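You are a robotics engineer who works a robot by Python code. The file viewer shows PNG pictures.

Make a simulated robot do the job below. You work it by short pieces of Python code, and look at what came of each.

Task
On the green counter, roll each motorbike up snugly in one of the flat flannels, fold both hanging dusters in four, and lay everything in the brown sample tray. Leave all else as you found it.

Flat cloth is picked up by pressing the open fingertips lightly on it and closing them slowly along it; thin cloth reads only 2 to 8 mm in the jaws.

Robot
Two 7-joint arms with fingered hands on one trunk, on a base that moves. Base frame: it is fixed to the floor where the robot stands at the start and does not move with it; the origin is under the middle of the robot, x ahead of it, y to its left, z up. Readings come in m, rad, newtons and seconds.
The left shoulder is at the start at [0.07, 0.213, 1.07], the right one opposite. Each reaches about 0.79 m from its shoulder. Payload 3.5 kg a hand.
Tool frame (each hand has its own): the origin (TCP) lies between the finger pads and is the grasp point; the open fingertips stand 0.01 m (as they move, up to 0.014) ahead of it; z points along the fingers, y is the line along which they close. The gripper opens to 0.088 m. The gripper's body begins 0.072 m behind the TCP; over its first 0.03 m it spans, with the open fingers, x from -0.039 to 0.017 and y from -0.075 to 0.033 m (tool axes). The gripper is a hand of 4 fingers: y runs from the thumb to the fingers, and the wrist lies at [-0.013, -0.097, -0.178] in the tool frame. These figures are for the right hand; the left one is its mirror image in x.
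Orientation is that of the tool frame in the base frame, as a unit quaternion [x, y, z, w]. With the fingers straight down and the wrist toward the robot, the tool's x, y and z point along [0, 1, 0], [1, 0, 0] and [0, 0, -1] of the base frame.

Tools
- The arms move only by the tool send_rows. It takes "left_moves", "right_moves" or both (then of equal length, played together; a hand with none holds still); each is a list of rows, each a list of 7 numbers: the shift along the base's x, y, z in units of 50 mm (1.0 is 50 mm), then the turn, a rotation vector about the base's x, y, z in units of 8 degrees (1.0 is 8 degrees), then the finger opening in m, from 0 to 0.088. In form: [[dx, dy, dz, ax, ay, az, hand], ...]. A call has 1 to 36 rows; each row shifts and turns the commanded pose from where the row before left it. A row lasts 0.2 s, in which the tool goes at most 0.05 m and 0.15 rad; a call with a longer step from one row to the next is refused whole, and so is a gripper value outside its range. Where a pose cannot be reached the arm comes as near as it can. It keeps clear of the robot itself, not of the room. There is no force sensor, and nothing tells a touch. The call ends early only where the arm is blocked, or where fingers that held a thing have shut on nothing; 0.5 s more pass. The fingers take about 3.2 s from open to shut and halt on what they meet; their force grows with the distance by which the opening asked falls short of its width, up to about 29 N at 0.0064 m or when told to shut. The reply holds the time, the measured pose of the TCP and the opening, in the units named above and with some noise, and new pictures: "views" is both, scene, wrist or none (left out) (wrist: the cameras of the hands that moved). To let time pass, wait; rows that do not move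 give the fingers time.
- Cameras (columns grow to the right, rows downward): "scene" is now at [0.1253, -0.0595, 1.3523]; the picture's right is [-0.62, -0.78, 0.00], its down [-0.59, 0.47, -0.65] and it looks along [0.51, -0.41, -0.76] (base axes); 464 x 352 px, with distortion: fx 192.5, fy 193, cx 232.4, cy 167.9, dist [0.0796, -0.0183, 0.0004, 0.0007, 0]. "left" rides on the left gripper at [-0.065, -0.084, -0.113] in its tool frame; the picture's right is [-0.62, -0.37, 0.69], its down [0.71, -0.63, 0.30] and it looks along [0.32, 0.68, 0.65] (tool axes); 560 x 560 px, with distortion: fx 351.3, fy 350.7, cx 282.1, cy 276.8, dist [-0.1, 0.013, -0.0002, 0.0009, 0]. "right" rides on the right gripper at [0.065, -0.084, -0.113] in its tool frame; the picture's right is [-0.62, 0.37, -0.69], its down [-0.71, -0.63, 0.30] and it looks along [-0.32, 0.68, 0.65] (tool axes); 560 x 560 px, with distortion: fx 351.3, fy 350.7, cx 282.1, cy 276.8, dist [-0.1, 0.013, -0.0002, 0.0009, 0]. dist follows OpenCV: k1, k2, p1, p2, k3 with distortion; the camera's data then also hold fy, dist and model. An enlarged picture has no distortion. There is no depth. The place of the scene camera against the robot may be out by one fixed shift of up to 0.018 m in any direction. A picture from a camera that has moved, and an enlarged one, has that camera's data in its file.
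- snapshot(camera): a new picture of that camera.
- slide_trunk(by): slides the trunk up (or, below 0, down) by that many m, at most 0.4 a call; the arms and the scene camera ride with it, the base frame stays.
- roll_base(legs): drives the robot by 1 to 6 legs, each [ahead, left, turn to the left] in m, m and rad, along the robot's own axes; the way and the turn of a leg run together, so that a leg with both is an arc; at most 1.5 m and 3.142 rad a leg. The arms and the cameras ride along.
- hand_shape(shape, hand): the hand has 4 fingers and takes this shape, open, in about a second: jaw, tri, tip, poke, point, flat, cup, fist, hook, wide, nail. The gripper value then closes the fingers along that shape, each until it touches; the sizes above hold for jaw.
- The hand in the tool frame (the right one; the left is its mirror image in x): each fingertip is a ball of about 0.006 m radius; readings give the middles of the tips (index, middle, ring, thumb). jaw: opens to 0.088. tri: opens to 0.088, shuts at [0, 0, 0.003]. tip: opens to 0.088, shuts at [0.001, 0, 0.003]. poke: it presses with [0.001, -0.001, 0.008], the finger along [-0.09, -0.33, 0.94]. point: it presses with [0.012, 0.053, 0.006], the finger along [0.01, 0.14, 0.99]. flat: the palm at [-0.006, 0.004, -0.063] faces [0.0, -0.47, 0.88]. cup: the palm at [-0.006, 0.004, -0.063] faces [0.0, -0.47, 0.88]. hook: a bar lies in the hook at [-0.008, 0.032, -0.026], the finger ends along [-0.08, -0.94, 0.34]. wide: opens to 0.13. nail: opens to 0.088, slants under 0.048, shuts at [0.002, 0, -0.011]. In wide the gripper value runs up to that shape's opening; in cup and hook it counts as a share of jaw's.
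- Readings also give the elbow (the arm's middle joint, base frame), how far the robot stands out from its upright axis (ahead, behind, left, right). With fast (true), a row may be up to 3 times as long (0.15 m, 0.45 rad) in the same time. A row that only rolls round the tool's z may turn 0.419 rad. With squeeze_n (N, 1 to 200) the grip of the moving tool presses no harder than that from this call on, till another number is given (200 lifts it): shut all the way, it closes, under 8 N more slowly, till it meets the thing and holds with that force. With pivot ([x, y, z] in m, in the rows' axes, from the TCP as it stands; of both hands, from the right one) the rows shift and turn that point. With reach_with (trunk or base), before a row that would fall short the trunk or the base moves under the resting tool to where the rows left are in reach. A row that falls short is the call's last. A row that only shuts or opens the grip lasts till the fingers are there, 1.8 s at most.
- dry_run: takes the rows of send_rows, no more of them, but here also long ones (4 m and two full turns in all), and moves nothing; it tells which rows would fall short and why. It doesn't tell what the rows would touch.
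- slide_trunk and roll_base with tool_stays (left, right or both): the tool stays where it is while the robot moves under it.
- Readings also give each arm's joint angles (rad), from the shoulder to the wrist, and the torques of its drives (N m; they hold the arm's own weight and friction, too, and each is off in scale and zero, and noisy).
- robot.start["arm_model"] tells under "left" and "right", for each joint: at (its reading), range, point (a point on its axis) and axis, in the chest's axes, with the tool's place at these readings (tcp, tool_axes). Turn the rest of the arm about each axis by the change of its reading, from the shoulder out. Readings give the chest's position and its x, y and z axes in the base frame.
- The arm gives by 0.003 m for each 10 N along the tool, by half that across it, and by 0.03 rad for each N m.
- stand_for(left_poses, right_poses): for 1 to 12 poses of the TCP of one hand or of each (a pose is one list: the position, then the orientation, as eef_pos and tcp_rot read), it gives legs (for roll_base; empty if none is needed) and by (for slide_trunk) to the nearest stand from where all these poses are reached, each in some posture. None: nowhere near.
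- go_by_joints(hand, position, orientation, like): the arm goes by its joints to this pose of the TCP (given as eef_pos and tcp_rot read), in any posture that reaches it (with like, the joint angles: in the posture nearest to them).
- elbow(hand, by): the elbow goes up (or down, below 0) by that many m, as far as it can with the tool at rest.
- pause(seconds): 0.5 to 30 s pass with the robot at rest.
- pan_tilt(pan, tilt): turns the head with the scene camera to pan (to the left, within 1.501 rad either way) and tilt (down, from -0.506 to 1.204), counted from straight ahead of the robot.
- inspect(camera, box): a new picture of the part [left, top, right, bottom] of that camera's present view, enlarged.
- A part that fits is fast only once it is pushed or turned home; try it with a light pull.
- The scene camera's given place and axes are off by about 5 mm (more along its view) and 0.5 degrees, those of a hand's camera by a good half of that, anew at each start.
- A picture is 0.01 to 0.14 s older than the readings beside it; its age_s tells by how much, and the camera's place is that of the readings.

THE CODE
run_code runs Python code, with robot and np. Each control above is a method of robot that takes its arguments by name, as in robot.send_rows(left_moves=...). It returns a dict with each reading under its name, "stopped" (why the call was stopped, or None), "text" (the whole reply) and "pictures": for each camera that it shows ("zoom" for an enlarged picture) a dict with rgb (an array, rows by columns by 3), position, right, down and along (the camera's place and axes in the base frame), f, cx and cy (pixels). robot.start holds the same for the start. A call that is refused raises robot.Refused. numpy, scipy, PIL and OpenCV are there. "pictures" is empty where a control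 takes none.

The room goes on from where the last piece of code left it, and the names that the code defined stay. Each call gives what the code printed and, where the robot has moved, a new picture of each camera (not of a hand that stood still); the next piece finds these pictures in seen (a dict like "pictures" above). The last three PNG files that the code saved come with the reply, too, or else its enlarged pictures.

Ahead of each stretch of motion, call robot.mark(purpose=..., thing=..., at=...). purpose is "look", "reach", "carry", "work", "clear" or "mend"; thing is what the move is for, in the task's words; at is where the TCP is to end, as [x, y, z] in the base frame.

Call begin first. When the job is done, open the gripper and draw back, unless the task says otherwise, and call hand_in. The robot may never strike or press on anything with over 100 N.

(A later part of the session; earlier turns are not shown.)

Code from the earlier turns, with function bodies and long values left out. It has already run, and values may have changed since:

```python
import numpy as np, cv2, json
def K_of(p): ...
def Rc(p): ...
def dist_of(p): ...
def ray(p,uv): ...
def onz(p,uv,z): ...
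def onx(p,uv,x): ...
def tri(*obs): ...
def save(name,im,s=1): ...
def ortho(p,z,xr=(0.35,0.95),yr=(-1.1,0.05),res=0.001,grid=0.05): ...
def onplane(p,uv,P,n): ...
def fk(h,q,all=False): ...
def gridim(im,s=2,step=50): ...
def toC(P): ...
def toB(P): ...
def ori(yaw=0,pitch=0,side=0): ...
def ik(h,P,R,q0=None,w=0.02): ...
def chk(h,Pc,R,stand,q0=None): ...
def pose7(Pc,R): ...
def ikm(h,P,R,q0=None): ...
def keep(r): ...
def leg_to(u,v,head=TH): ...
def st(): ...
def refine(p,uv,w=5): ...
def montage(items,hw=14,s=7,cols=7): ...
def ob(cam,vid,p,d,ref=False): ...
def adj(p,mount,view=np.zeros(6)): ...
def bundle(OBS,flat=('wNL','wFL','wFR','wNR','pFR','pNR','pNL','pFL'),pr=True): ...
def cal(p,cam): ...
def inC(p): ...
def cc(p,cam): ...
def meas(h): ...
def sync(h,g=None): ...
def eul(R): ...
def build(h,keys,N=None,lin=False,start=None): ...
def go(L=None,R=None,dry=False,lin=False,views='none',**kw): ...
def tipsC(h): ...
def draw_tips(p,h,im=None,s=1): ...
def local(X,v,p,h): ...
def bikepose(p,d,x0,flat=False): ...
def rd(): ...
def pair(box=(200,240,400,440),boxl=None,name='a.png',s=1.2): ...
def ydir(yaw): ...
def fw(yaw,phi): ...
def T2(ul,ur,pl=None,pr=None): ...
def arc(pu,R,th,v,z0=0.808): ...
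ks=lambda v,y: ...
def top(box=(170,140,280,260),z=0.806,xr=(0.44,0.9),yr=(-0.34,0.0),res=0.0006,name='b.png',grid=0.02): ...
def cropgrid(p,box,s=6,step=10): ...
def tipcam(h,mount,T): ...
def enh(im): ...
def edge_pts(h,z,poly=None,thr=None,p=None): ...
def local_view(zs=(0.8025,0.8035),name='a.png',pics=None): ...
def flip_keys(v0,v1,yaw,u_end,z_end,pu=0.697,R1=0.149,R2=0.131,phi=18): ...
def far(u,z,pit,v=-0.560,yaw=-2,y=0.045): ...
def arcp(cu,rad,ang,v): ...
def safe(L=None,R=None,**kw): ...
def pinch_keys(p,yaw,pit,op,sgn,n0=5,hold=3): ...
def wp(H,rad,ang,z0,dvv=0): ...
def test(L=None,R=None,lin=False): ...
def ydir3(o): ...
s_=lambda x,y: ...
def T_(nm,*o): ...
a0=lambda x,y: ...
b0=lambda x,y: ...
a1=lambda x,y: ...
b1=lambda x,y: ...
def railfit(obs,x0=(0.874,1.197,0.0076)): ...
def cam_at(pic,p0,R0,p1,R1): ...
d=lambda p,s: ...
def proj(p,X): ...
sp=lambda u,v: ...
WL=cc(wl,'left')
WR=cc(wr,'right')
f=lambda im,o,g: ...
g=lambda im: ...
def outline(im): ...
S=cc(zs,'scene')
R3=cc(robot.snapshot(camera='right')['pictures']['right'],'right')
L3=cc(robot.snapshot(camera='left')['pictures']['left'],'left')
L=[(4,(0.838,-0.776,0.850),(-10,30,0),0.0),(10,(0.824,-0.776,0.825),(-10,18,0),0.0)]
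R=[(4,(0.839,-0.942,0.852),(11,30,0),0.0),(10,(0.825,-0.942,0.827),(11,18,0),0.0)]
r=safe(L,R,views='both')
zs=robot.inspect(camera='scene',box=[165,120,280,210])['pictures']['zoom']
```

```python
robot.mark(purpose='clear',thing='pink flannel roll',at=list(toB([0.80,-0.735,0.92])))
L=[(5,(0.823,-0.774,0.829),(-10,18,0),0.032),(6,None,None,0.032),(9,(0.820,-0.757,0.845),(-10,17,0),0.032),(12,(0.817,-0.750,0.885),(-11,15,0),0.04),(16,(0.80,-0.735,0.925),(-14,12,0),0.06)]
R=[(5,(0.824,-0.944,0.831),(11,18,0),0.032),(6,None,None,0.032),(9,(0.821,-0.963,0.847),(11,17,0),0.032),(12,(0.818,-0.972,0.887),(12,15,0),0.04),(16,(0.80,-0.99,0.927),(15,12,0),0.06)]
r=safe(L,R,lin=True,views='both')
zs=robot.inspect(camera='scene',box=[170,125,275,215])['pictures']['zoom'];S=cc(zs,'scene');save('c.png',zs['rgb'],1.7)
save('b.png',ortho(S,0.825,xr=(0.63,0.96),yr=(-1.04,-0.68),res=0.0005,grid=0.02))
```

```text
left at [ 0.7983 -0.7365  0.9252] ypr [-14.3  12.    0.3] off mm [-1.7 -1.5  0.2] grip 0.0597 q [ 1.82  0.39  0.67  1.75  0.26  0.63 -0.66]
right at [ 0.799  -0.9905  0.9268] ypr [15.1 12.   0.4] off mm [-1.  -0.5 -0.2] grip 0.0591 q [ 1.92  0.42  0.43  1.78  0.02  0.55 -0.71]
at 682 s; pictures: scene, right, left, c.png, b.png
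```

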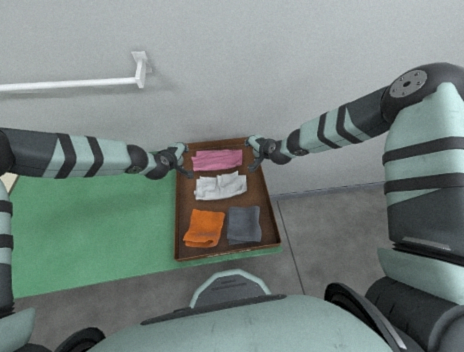

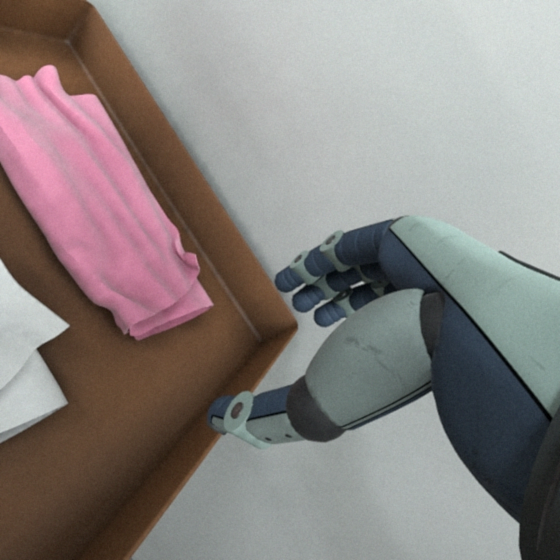

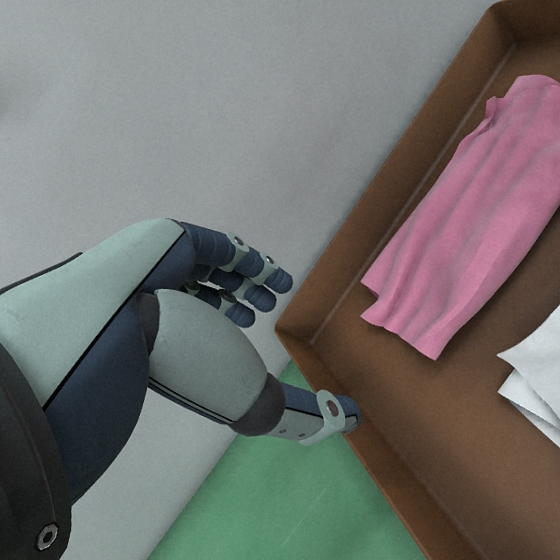

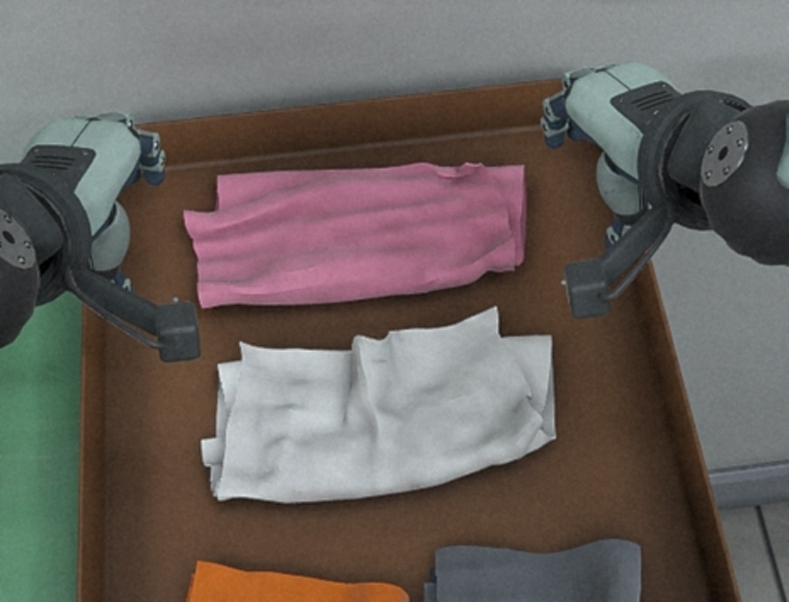

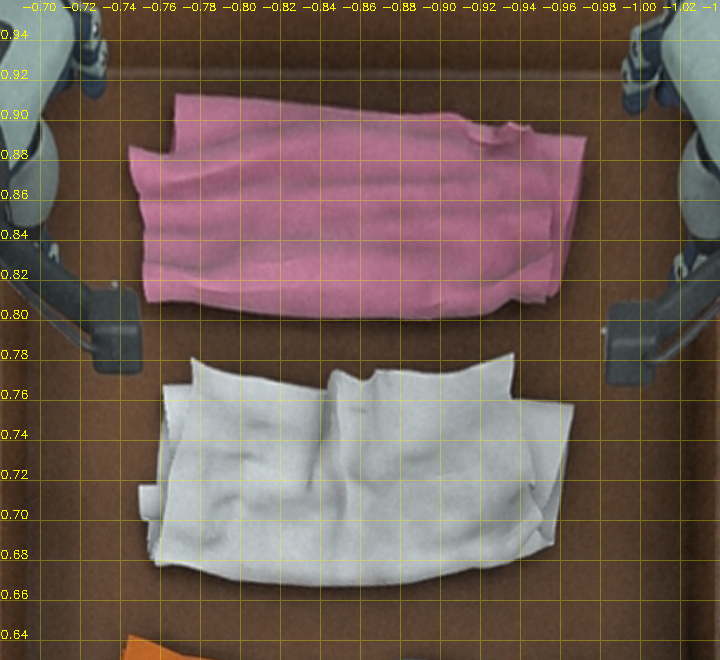

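```python
from scipy.ndimage import gaussian_filter as gf
def sweep(pics,xr,yr,zs_,res=0.001,sig=4):
    sc=[]
    for z in zs_:
        I=[]
        for p in pics:
            im=ortho(p,z,xr=xr,yr=yr,res=res,grid=0).astype(float).mean(2);ok=im>1
            hp=gf(im,0.8)-gf(im,4);I.append((hp,ok))
        s=0;n=0
        for i in range(len(I)):
            for j in range(i):
                a,b=I[i][0],I[j][0];ok=gf((I[i][1]&I[j][1]).astype(float),5)>0.98
                s=s+ok*gf(a*b,sig)/np.sqrt(gf(a*a,sig)*gf(b*b,sig)+0.05);n=n+ok
        sc.append(s/np.maximum(n,1))
    sc=np.array(sc);return np.array(zs_)[sc.argmax(0)],sc.max(0)
Z,C=sweep([WL,WR,S],(0.66,0.79),(-0.975,-0.745),np.arange(0.806,0.876,0.002))
np.set_printoptions(linewidth=200)
print('v   ',np.round(-0.745-0.001*np.arange(10,225,12),3))
for i in range(10,125,10): print('%.3f'%(0.79-0.001*i),' '.join(('%4d'%round((Z[i,j]-0.806)*1000)) if C[i,j]>0.55 else '   .' for j in range(10,225,12)))
im=cv2.applyColorMap(np.clip((Z-0.806)/0.07*255,0,255).astype('u1'),cv2.COLORMAP_JET)[:,:,::-1].copy();im[C<0.55]=0;save('a.png',im,3.5)
```

```text
v    [-0.755 -0.767 -0.779 -0.791 -0.803 -0.815 -0.827 -0.839 -0.851 -0.863 -0.875 -0.887 -0.899 -0.911 -0.923 -0.935 -0.947 -0.959]
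0.780    .    .    .    .    .    .    .    .    .    .    .    .    .    .    .    .    .    .
0.770    .    .    .    .    .    .    .    .    .    .   46    .    .    .    .    .   34    .
0.760    .    .    .    .    .    .    .    .    .    .    .    .    .    .   26    .    .    .
0.750    .    .    .    .    .    .    .    .    .    .    .    .    .    .    .    .    .    0
0.740    .    .    .    .    .    .    .    .    .    .    .    .    .    .    .    .    .   24
0.730    .    .    .    .    .    .    .   40    .    .    .    .    .    .    .    .   22   28
0.720    .    .    .    .    .   24   32    .    .    .    .    .    .    .   18    .   40   38
0.710    .    .    .    .    .    .    .    .    .    .    .    .    .    .    .    .   38    4
0.700    .    .    .    .    .    .    .    .    .    .    .    .    .    .    .    .   42   14
0.690    .    2   10    4    4    6    2    2    0    0    .    .    .    .   34   36   18   18
0.680    .    2   12   12    2    0   20   18   14   16    .   22   22   22   26   22   20   42
0.670    .   10   12   10    2    0    0    0   26   26   20   22   22   22   26   24   24   68
at 682 s; pictures: a.png
```

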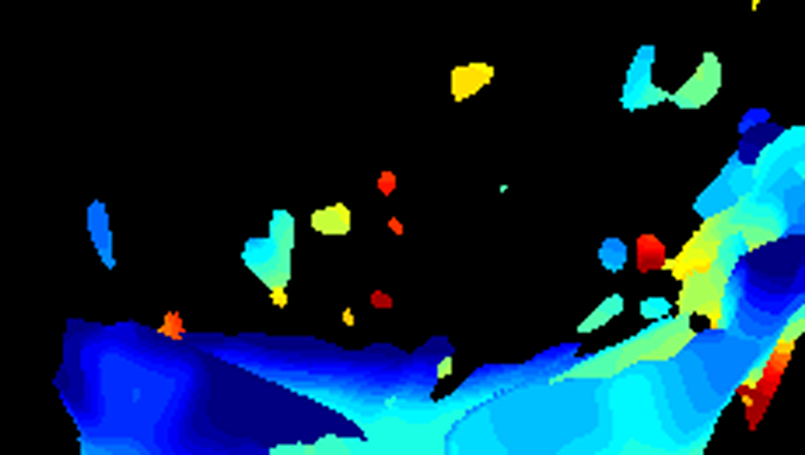

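```python
zs=robot.inspect(camera='scene',box=[178,198,272,258])['pictures']['zoom'];S2=cc(zs,'scene');save('a.png',cv2.convertScaleAbs(zs['rgb'],alpha=1.5),1.9)
save('b.png',cv2.convertScaleAbs(ortho(S2,0.815,xr=(0.47,0.67),yr=(-1.02,-0.69),res=0.0004,grid=0.02),alpha=1.4))
zl=robot.inspect(camera='left',box=[340,240,559,459])['pictures']['zoom'];zr=robot.inspect(camera='right',box=[0,220,230,450])['pictures']['zoom']
save('c.png',np.hstack([zl['rgb'],zr['rgb']]),1.2)
```

```text
at 682 s; pictures: a.png, b.png, c.png
```

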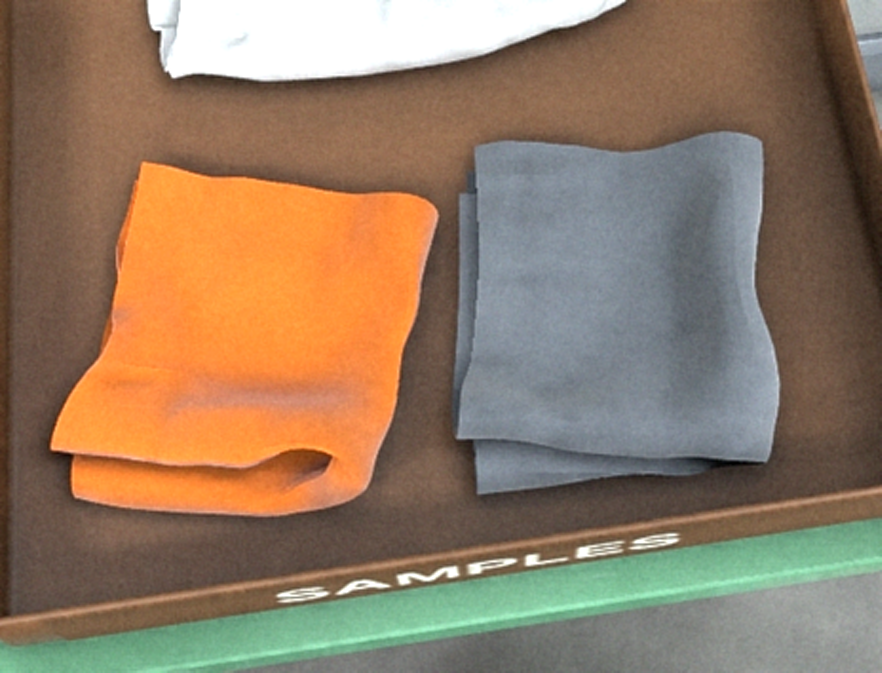

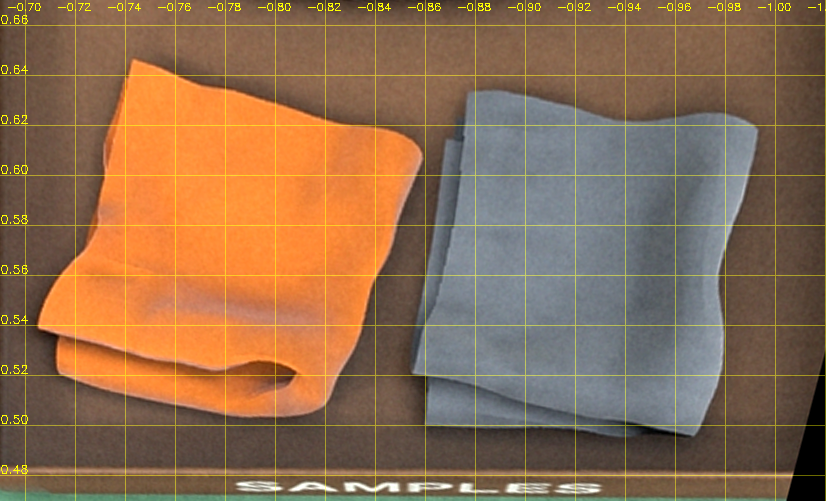

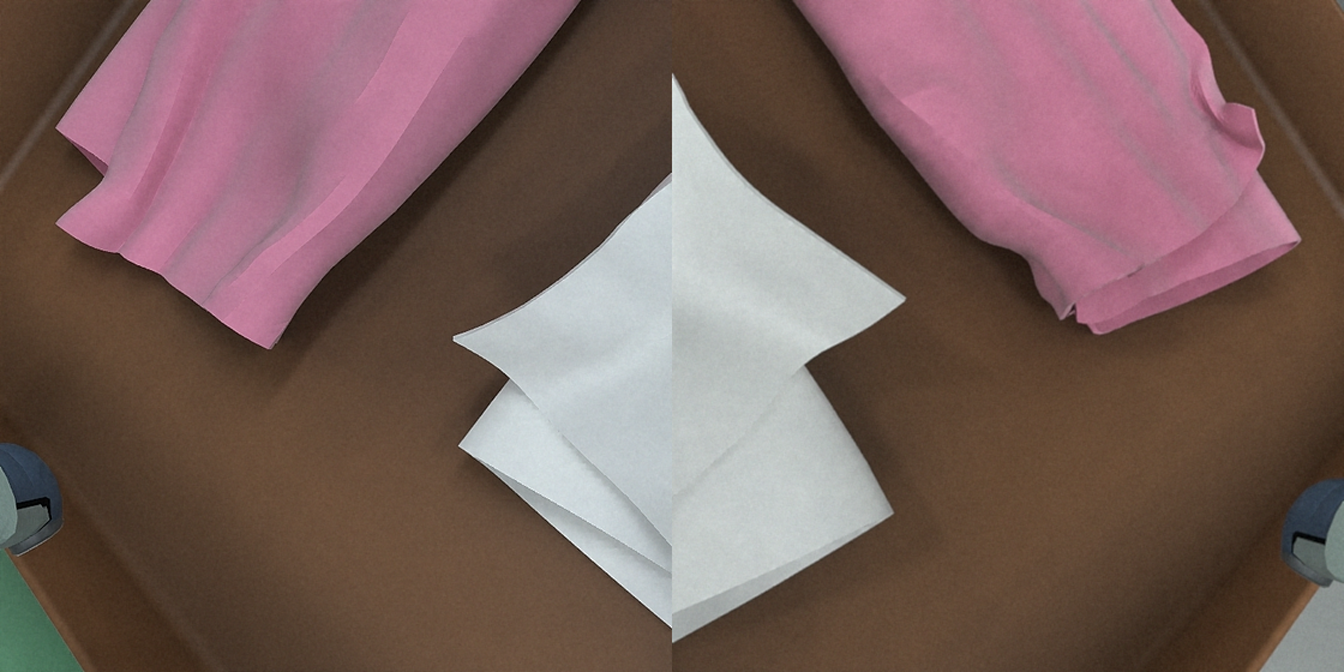

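```python
robot.mark(purpose='work',thing='white flannel roll',at=list(toB([0.734,-0.880,0.864])))
L=[(12,(0.66,-0.62,1.0),(-20,5,0),0.088)]
R=[(9,(0.742,-0.893,0.905),(72,-13,0),0.06),(12,(0.735,-0.887,0.880),(75,-15,0),0.06),(17,(0.734,-0.879,0.864),(75,-15,0),0.06),(19,None,None,0.06)]
r=safe(L,R,views='both');print(tipsC('right'))
zr=robot.inspect(camera='right',box=[130,170,390,430])['pictures']['zoom'];save('c.png',zr['rgb'],1.3)
```

```text
right max step 0.018 m 0.173 rad
Traceback (most recent call last):
  File "code289", line 4, in <module>
    r=safe(L,R,views='both');print(tipsC('right'))
  File "code144", line 9, in safe
    return go(L,R,**kw)
  File "code15", line 33, in go
    r=keep(robot.send_rows(views=views,**a,**kw));CMD.update(end)
           ~~~~~~~~~~~~~~~^^^^^^^^^^^^^^^^^^^^^^
Refused: row 4 steps farther than a row can; nothing moved
at 682 s; pictures: scene
```

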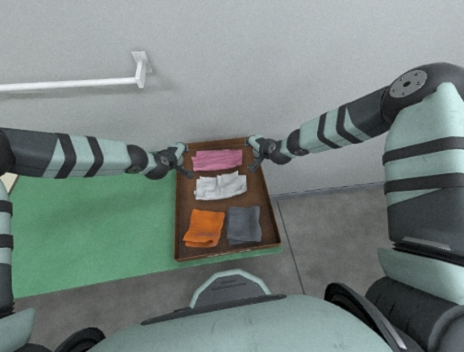

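```python
L=[(14,(0.66,-0.62,1.0),(-20,5,0),0.088)]
R=[(12,(0.742,-0.893,0.905),(72,-13,0),0.06),(15,(0.735,-0.887,0.880),(75,-15,0),0.06),(20,(0.734,-0.879,0.864),(75,-15,0),0.06),(22,None,None,0.06)]
r=safe(L,R,views='both');print(tipsC('right'))
zr=robot.inspect(camera='right',box=[130,170,390,430])['pictures']['zoom'];save('c.png',zr['rgb'],1.3)
```

```text
left at [ 0.659  -0.6214  1.0004] ypr [-20.    5.    0.1] off mm [-1.  -1.4  0.4] grip 0.0831 q [ 2.38  0.95  0.35  2.36  0.33  0.51 -0.96]
right at [ 0.7341 -0.8796  0.864 ] ypr [ 74.9 -14.8  -0. ] off mm [ 0.1 -0.6  0. ] grip 0.0591 q [ 1.81 -0.04  0.33  1.38 -0.05 -0.3  -1.19]
[[ 0.7375 -0.8459  0.8505]
 [ 0.7523 -0.8493  0.8508]
 [ 0.765  -0.8517  0.8542]
 [ 0.7251 -0.914   0.8712]]
at 688 s; pictures: scene, right, left, c.png
```

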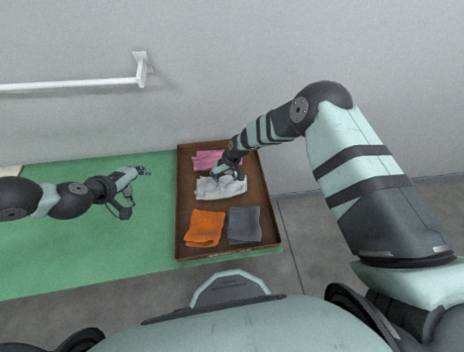

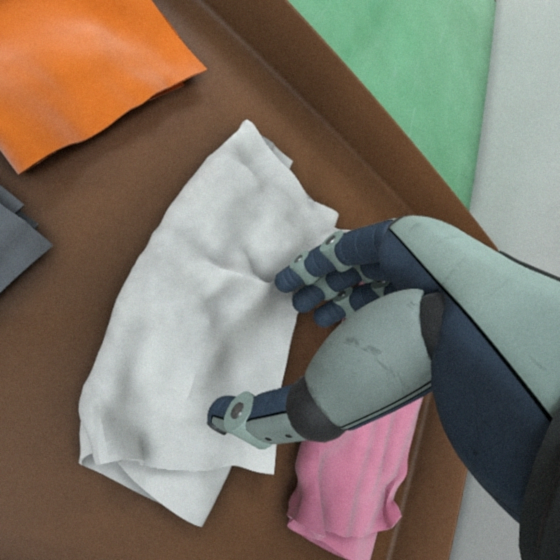

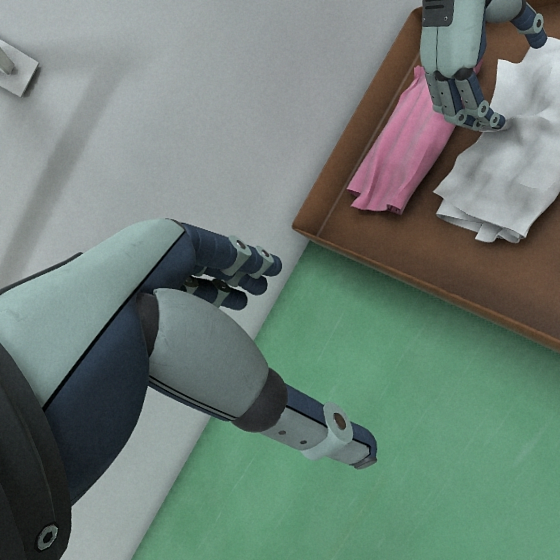

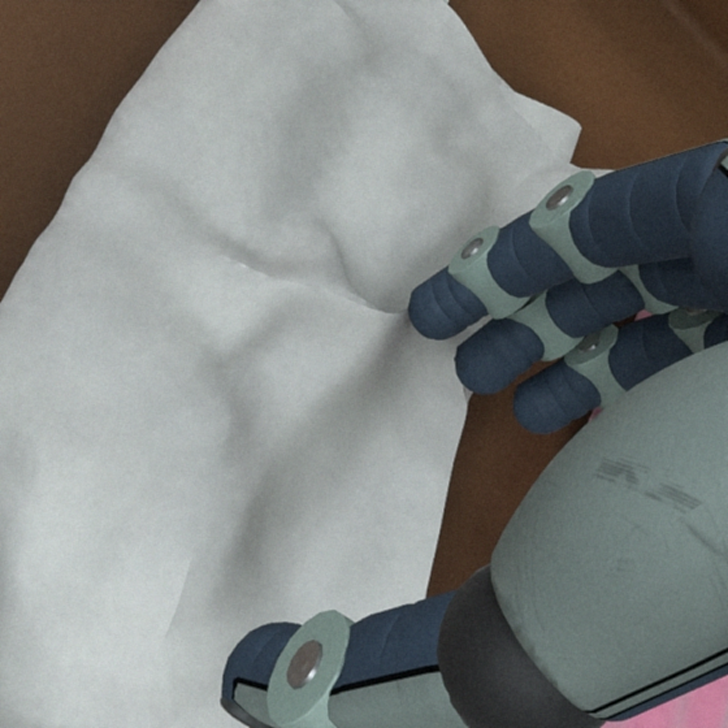

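```python
import inspect as _i
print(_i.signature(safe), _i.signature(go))
robot.mark(purpose="clear", thing="white flannel roll", at=list(map(float,toB(np.array([0.64,-0.98,1.0])))))
r=safe(None,[(4,(0.734,-0.880,0.915),None,None),(12,(0.64,-0.98,1.0),None,0.088)])
st()
z=robot.inspect(camera="scene", box=[170,125,275,260])
```

```text
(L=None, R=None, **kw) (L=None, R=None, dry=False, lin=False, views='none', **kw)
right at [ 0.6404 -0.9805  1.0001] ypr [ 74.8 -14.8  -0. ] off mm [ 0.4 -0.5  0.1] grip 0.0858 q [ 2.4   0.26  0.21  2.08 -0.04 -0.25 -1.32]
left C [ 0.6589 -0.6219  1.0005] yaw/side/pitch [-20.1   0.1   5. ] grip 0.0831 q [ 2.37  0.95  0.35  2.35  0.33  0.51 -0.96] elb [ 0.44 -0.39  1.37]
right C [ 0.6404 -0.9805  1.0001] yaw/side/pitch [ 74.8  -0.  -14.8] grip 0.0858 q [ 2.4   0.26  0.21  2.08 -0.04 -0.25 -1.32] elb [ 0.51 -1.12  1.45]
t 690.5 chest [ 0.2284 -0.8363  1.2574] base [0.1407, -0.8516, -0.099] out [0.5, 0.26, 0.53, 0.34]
at 691 s; pictures: scene, right, 932_zoom.png
```

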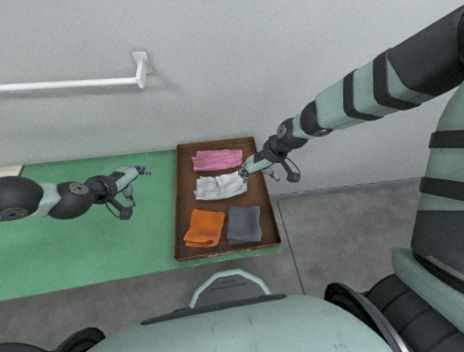

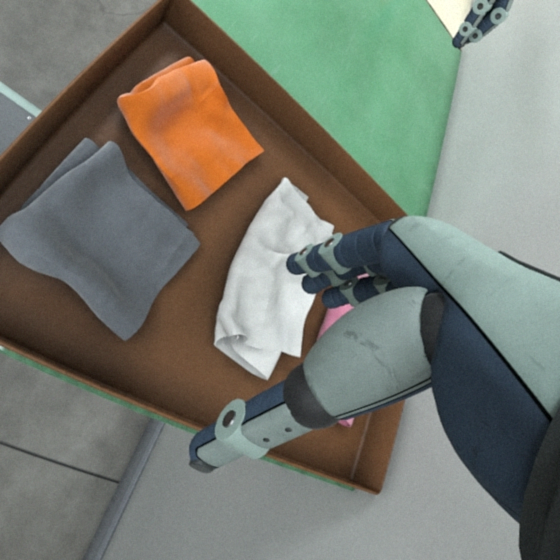

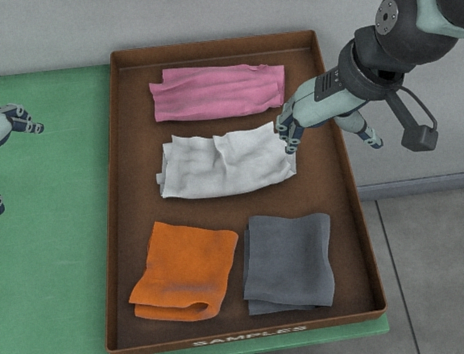

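```python
z=robot.inspect(camera="scene", box=[185,140,260,205])
z=robot.inspect(camera="right", box=[190,160,390,400])
z=robot.inspect(camera="right", box=[0,40,300,350])
```

```text
at 691 s; pictures: 934_zoom.png, 935_zoom.png, 936_zoom.png
```

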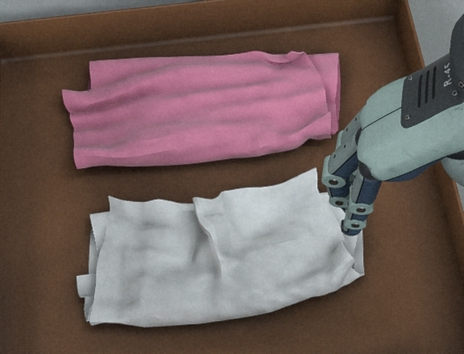

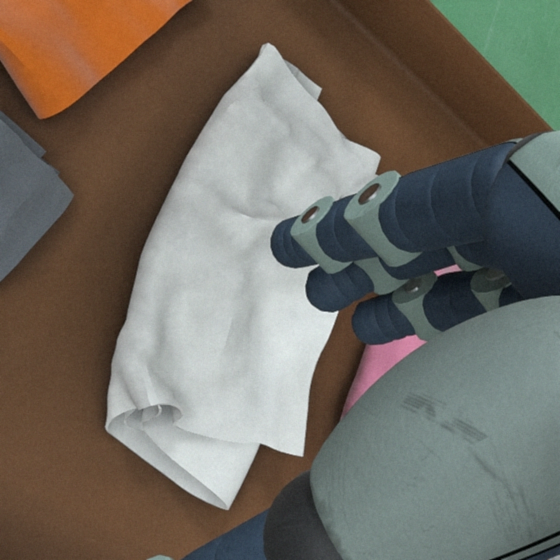

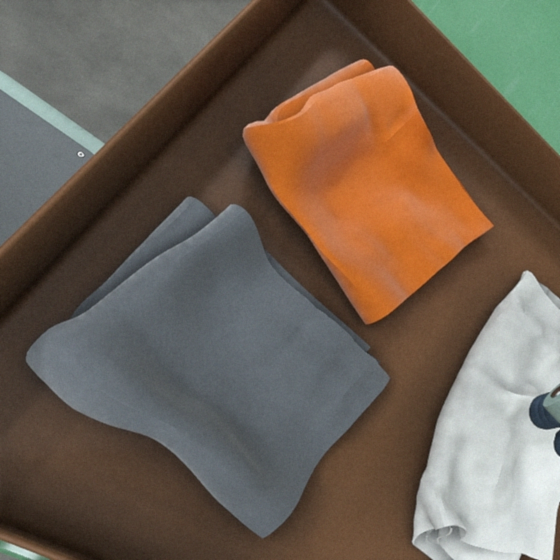

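Request:
hand_in()

```text
Handed in.
```

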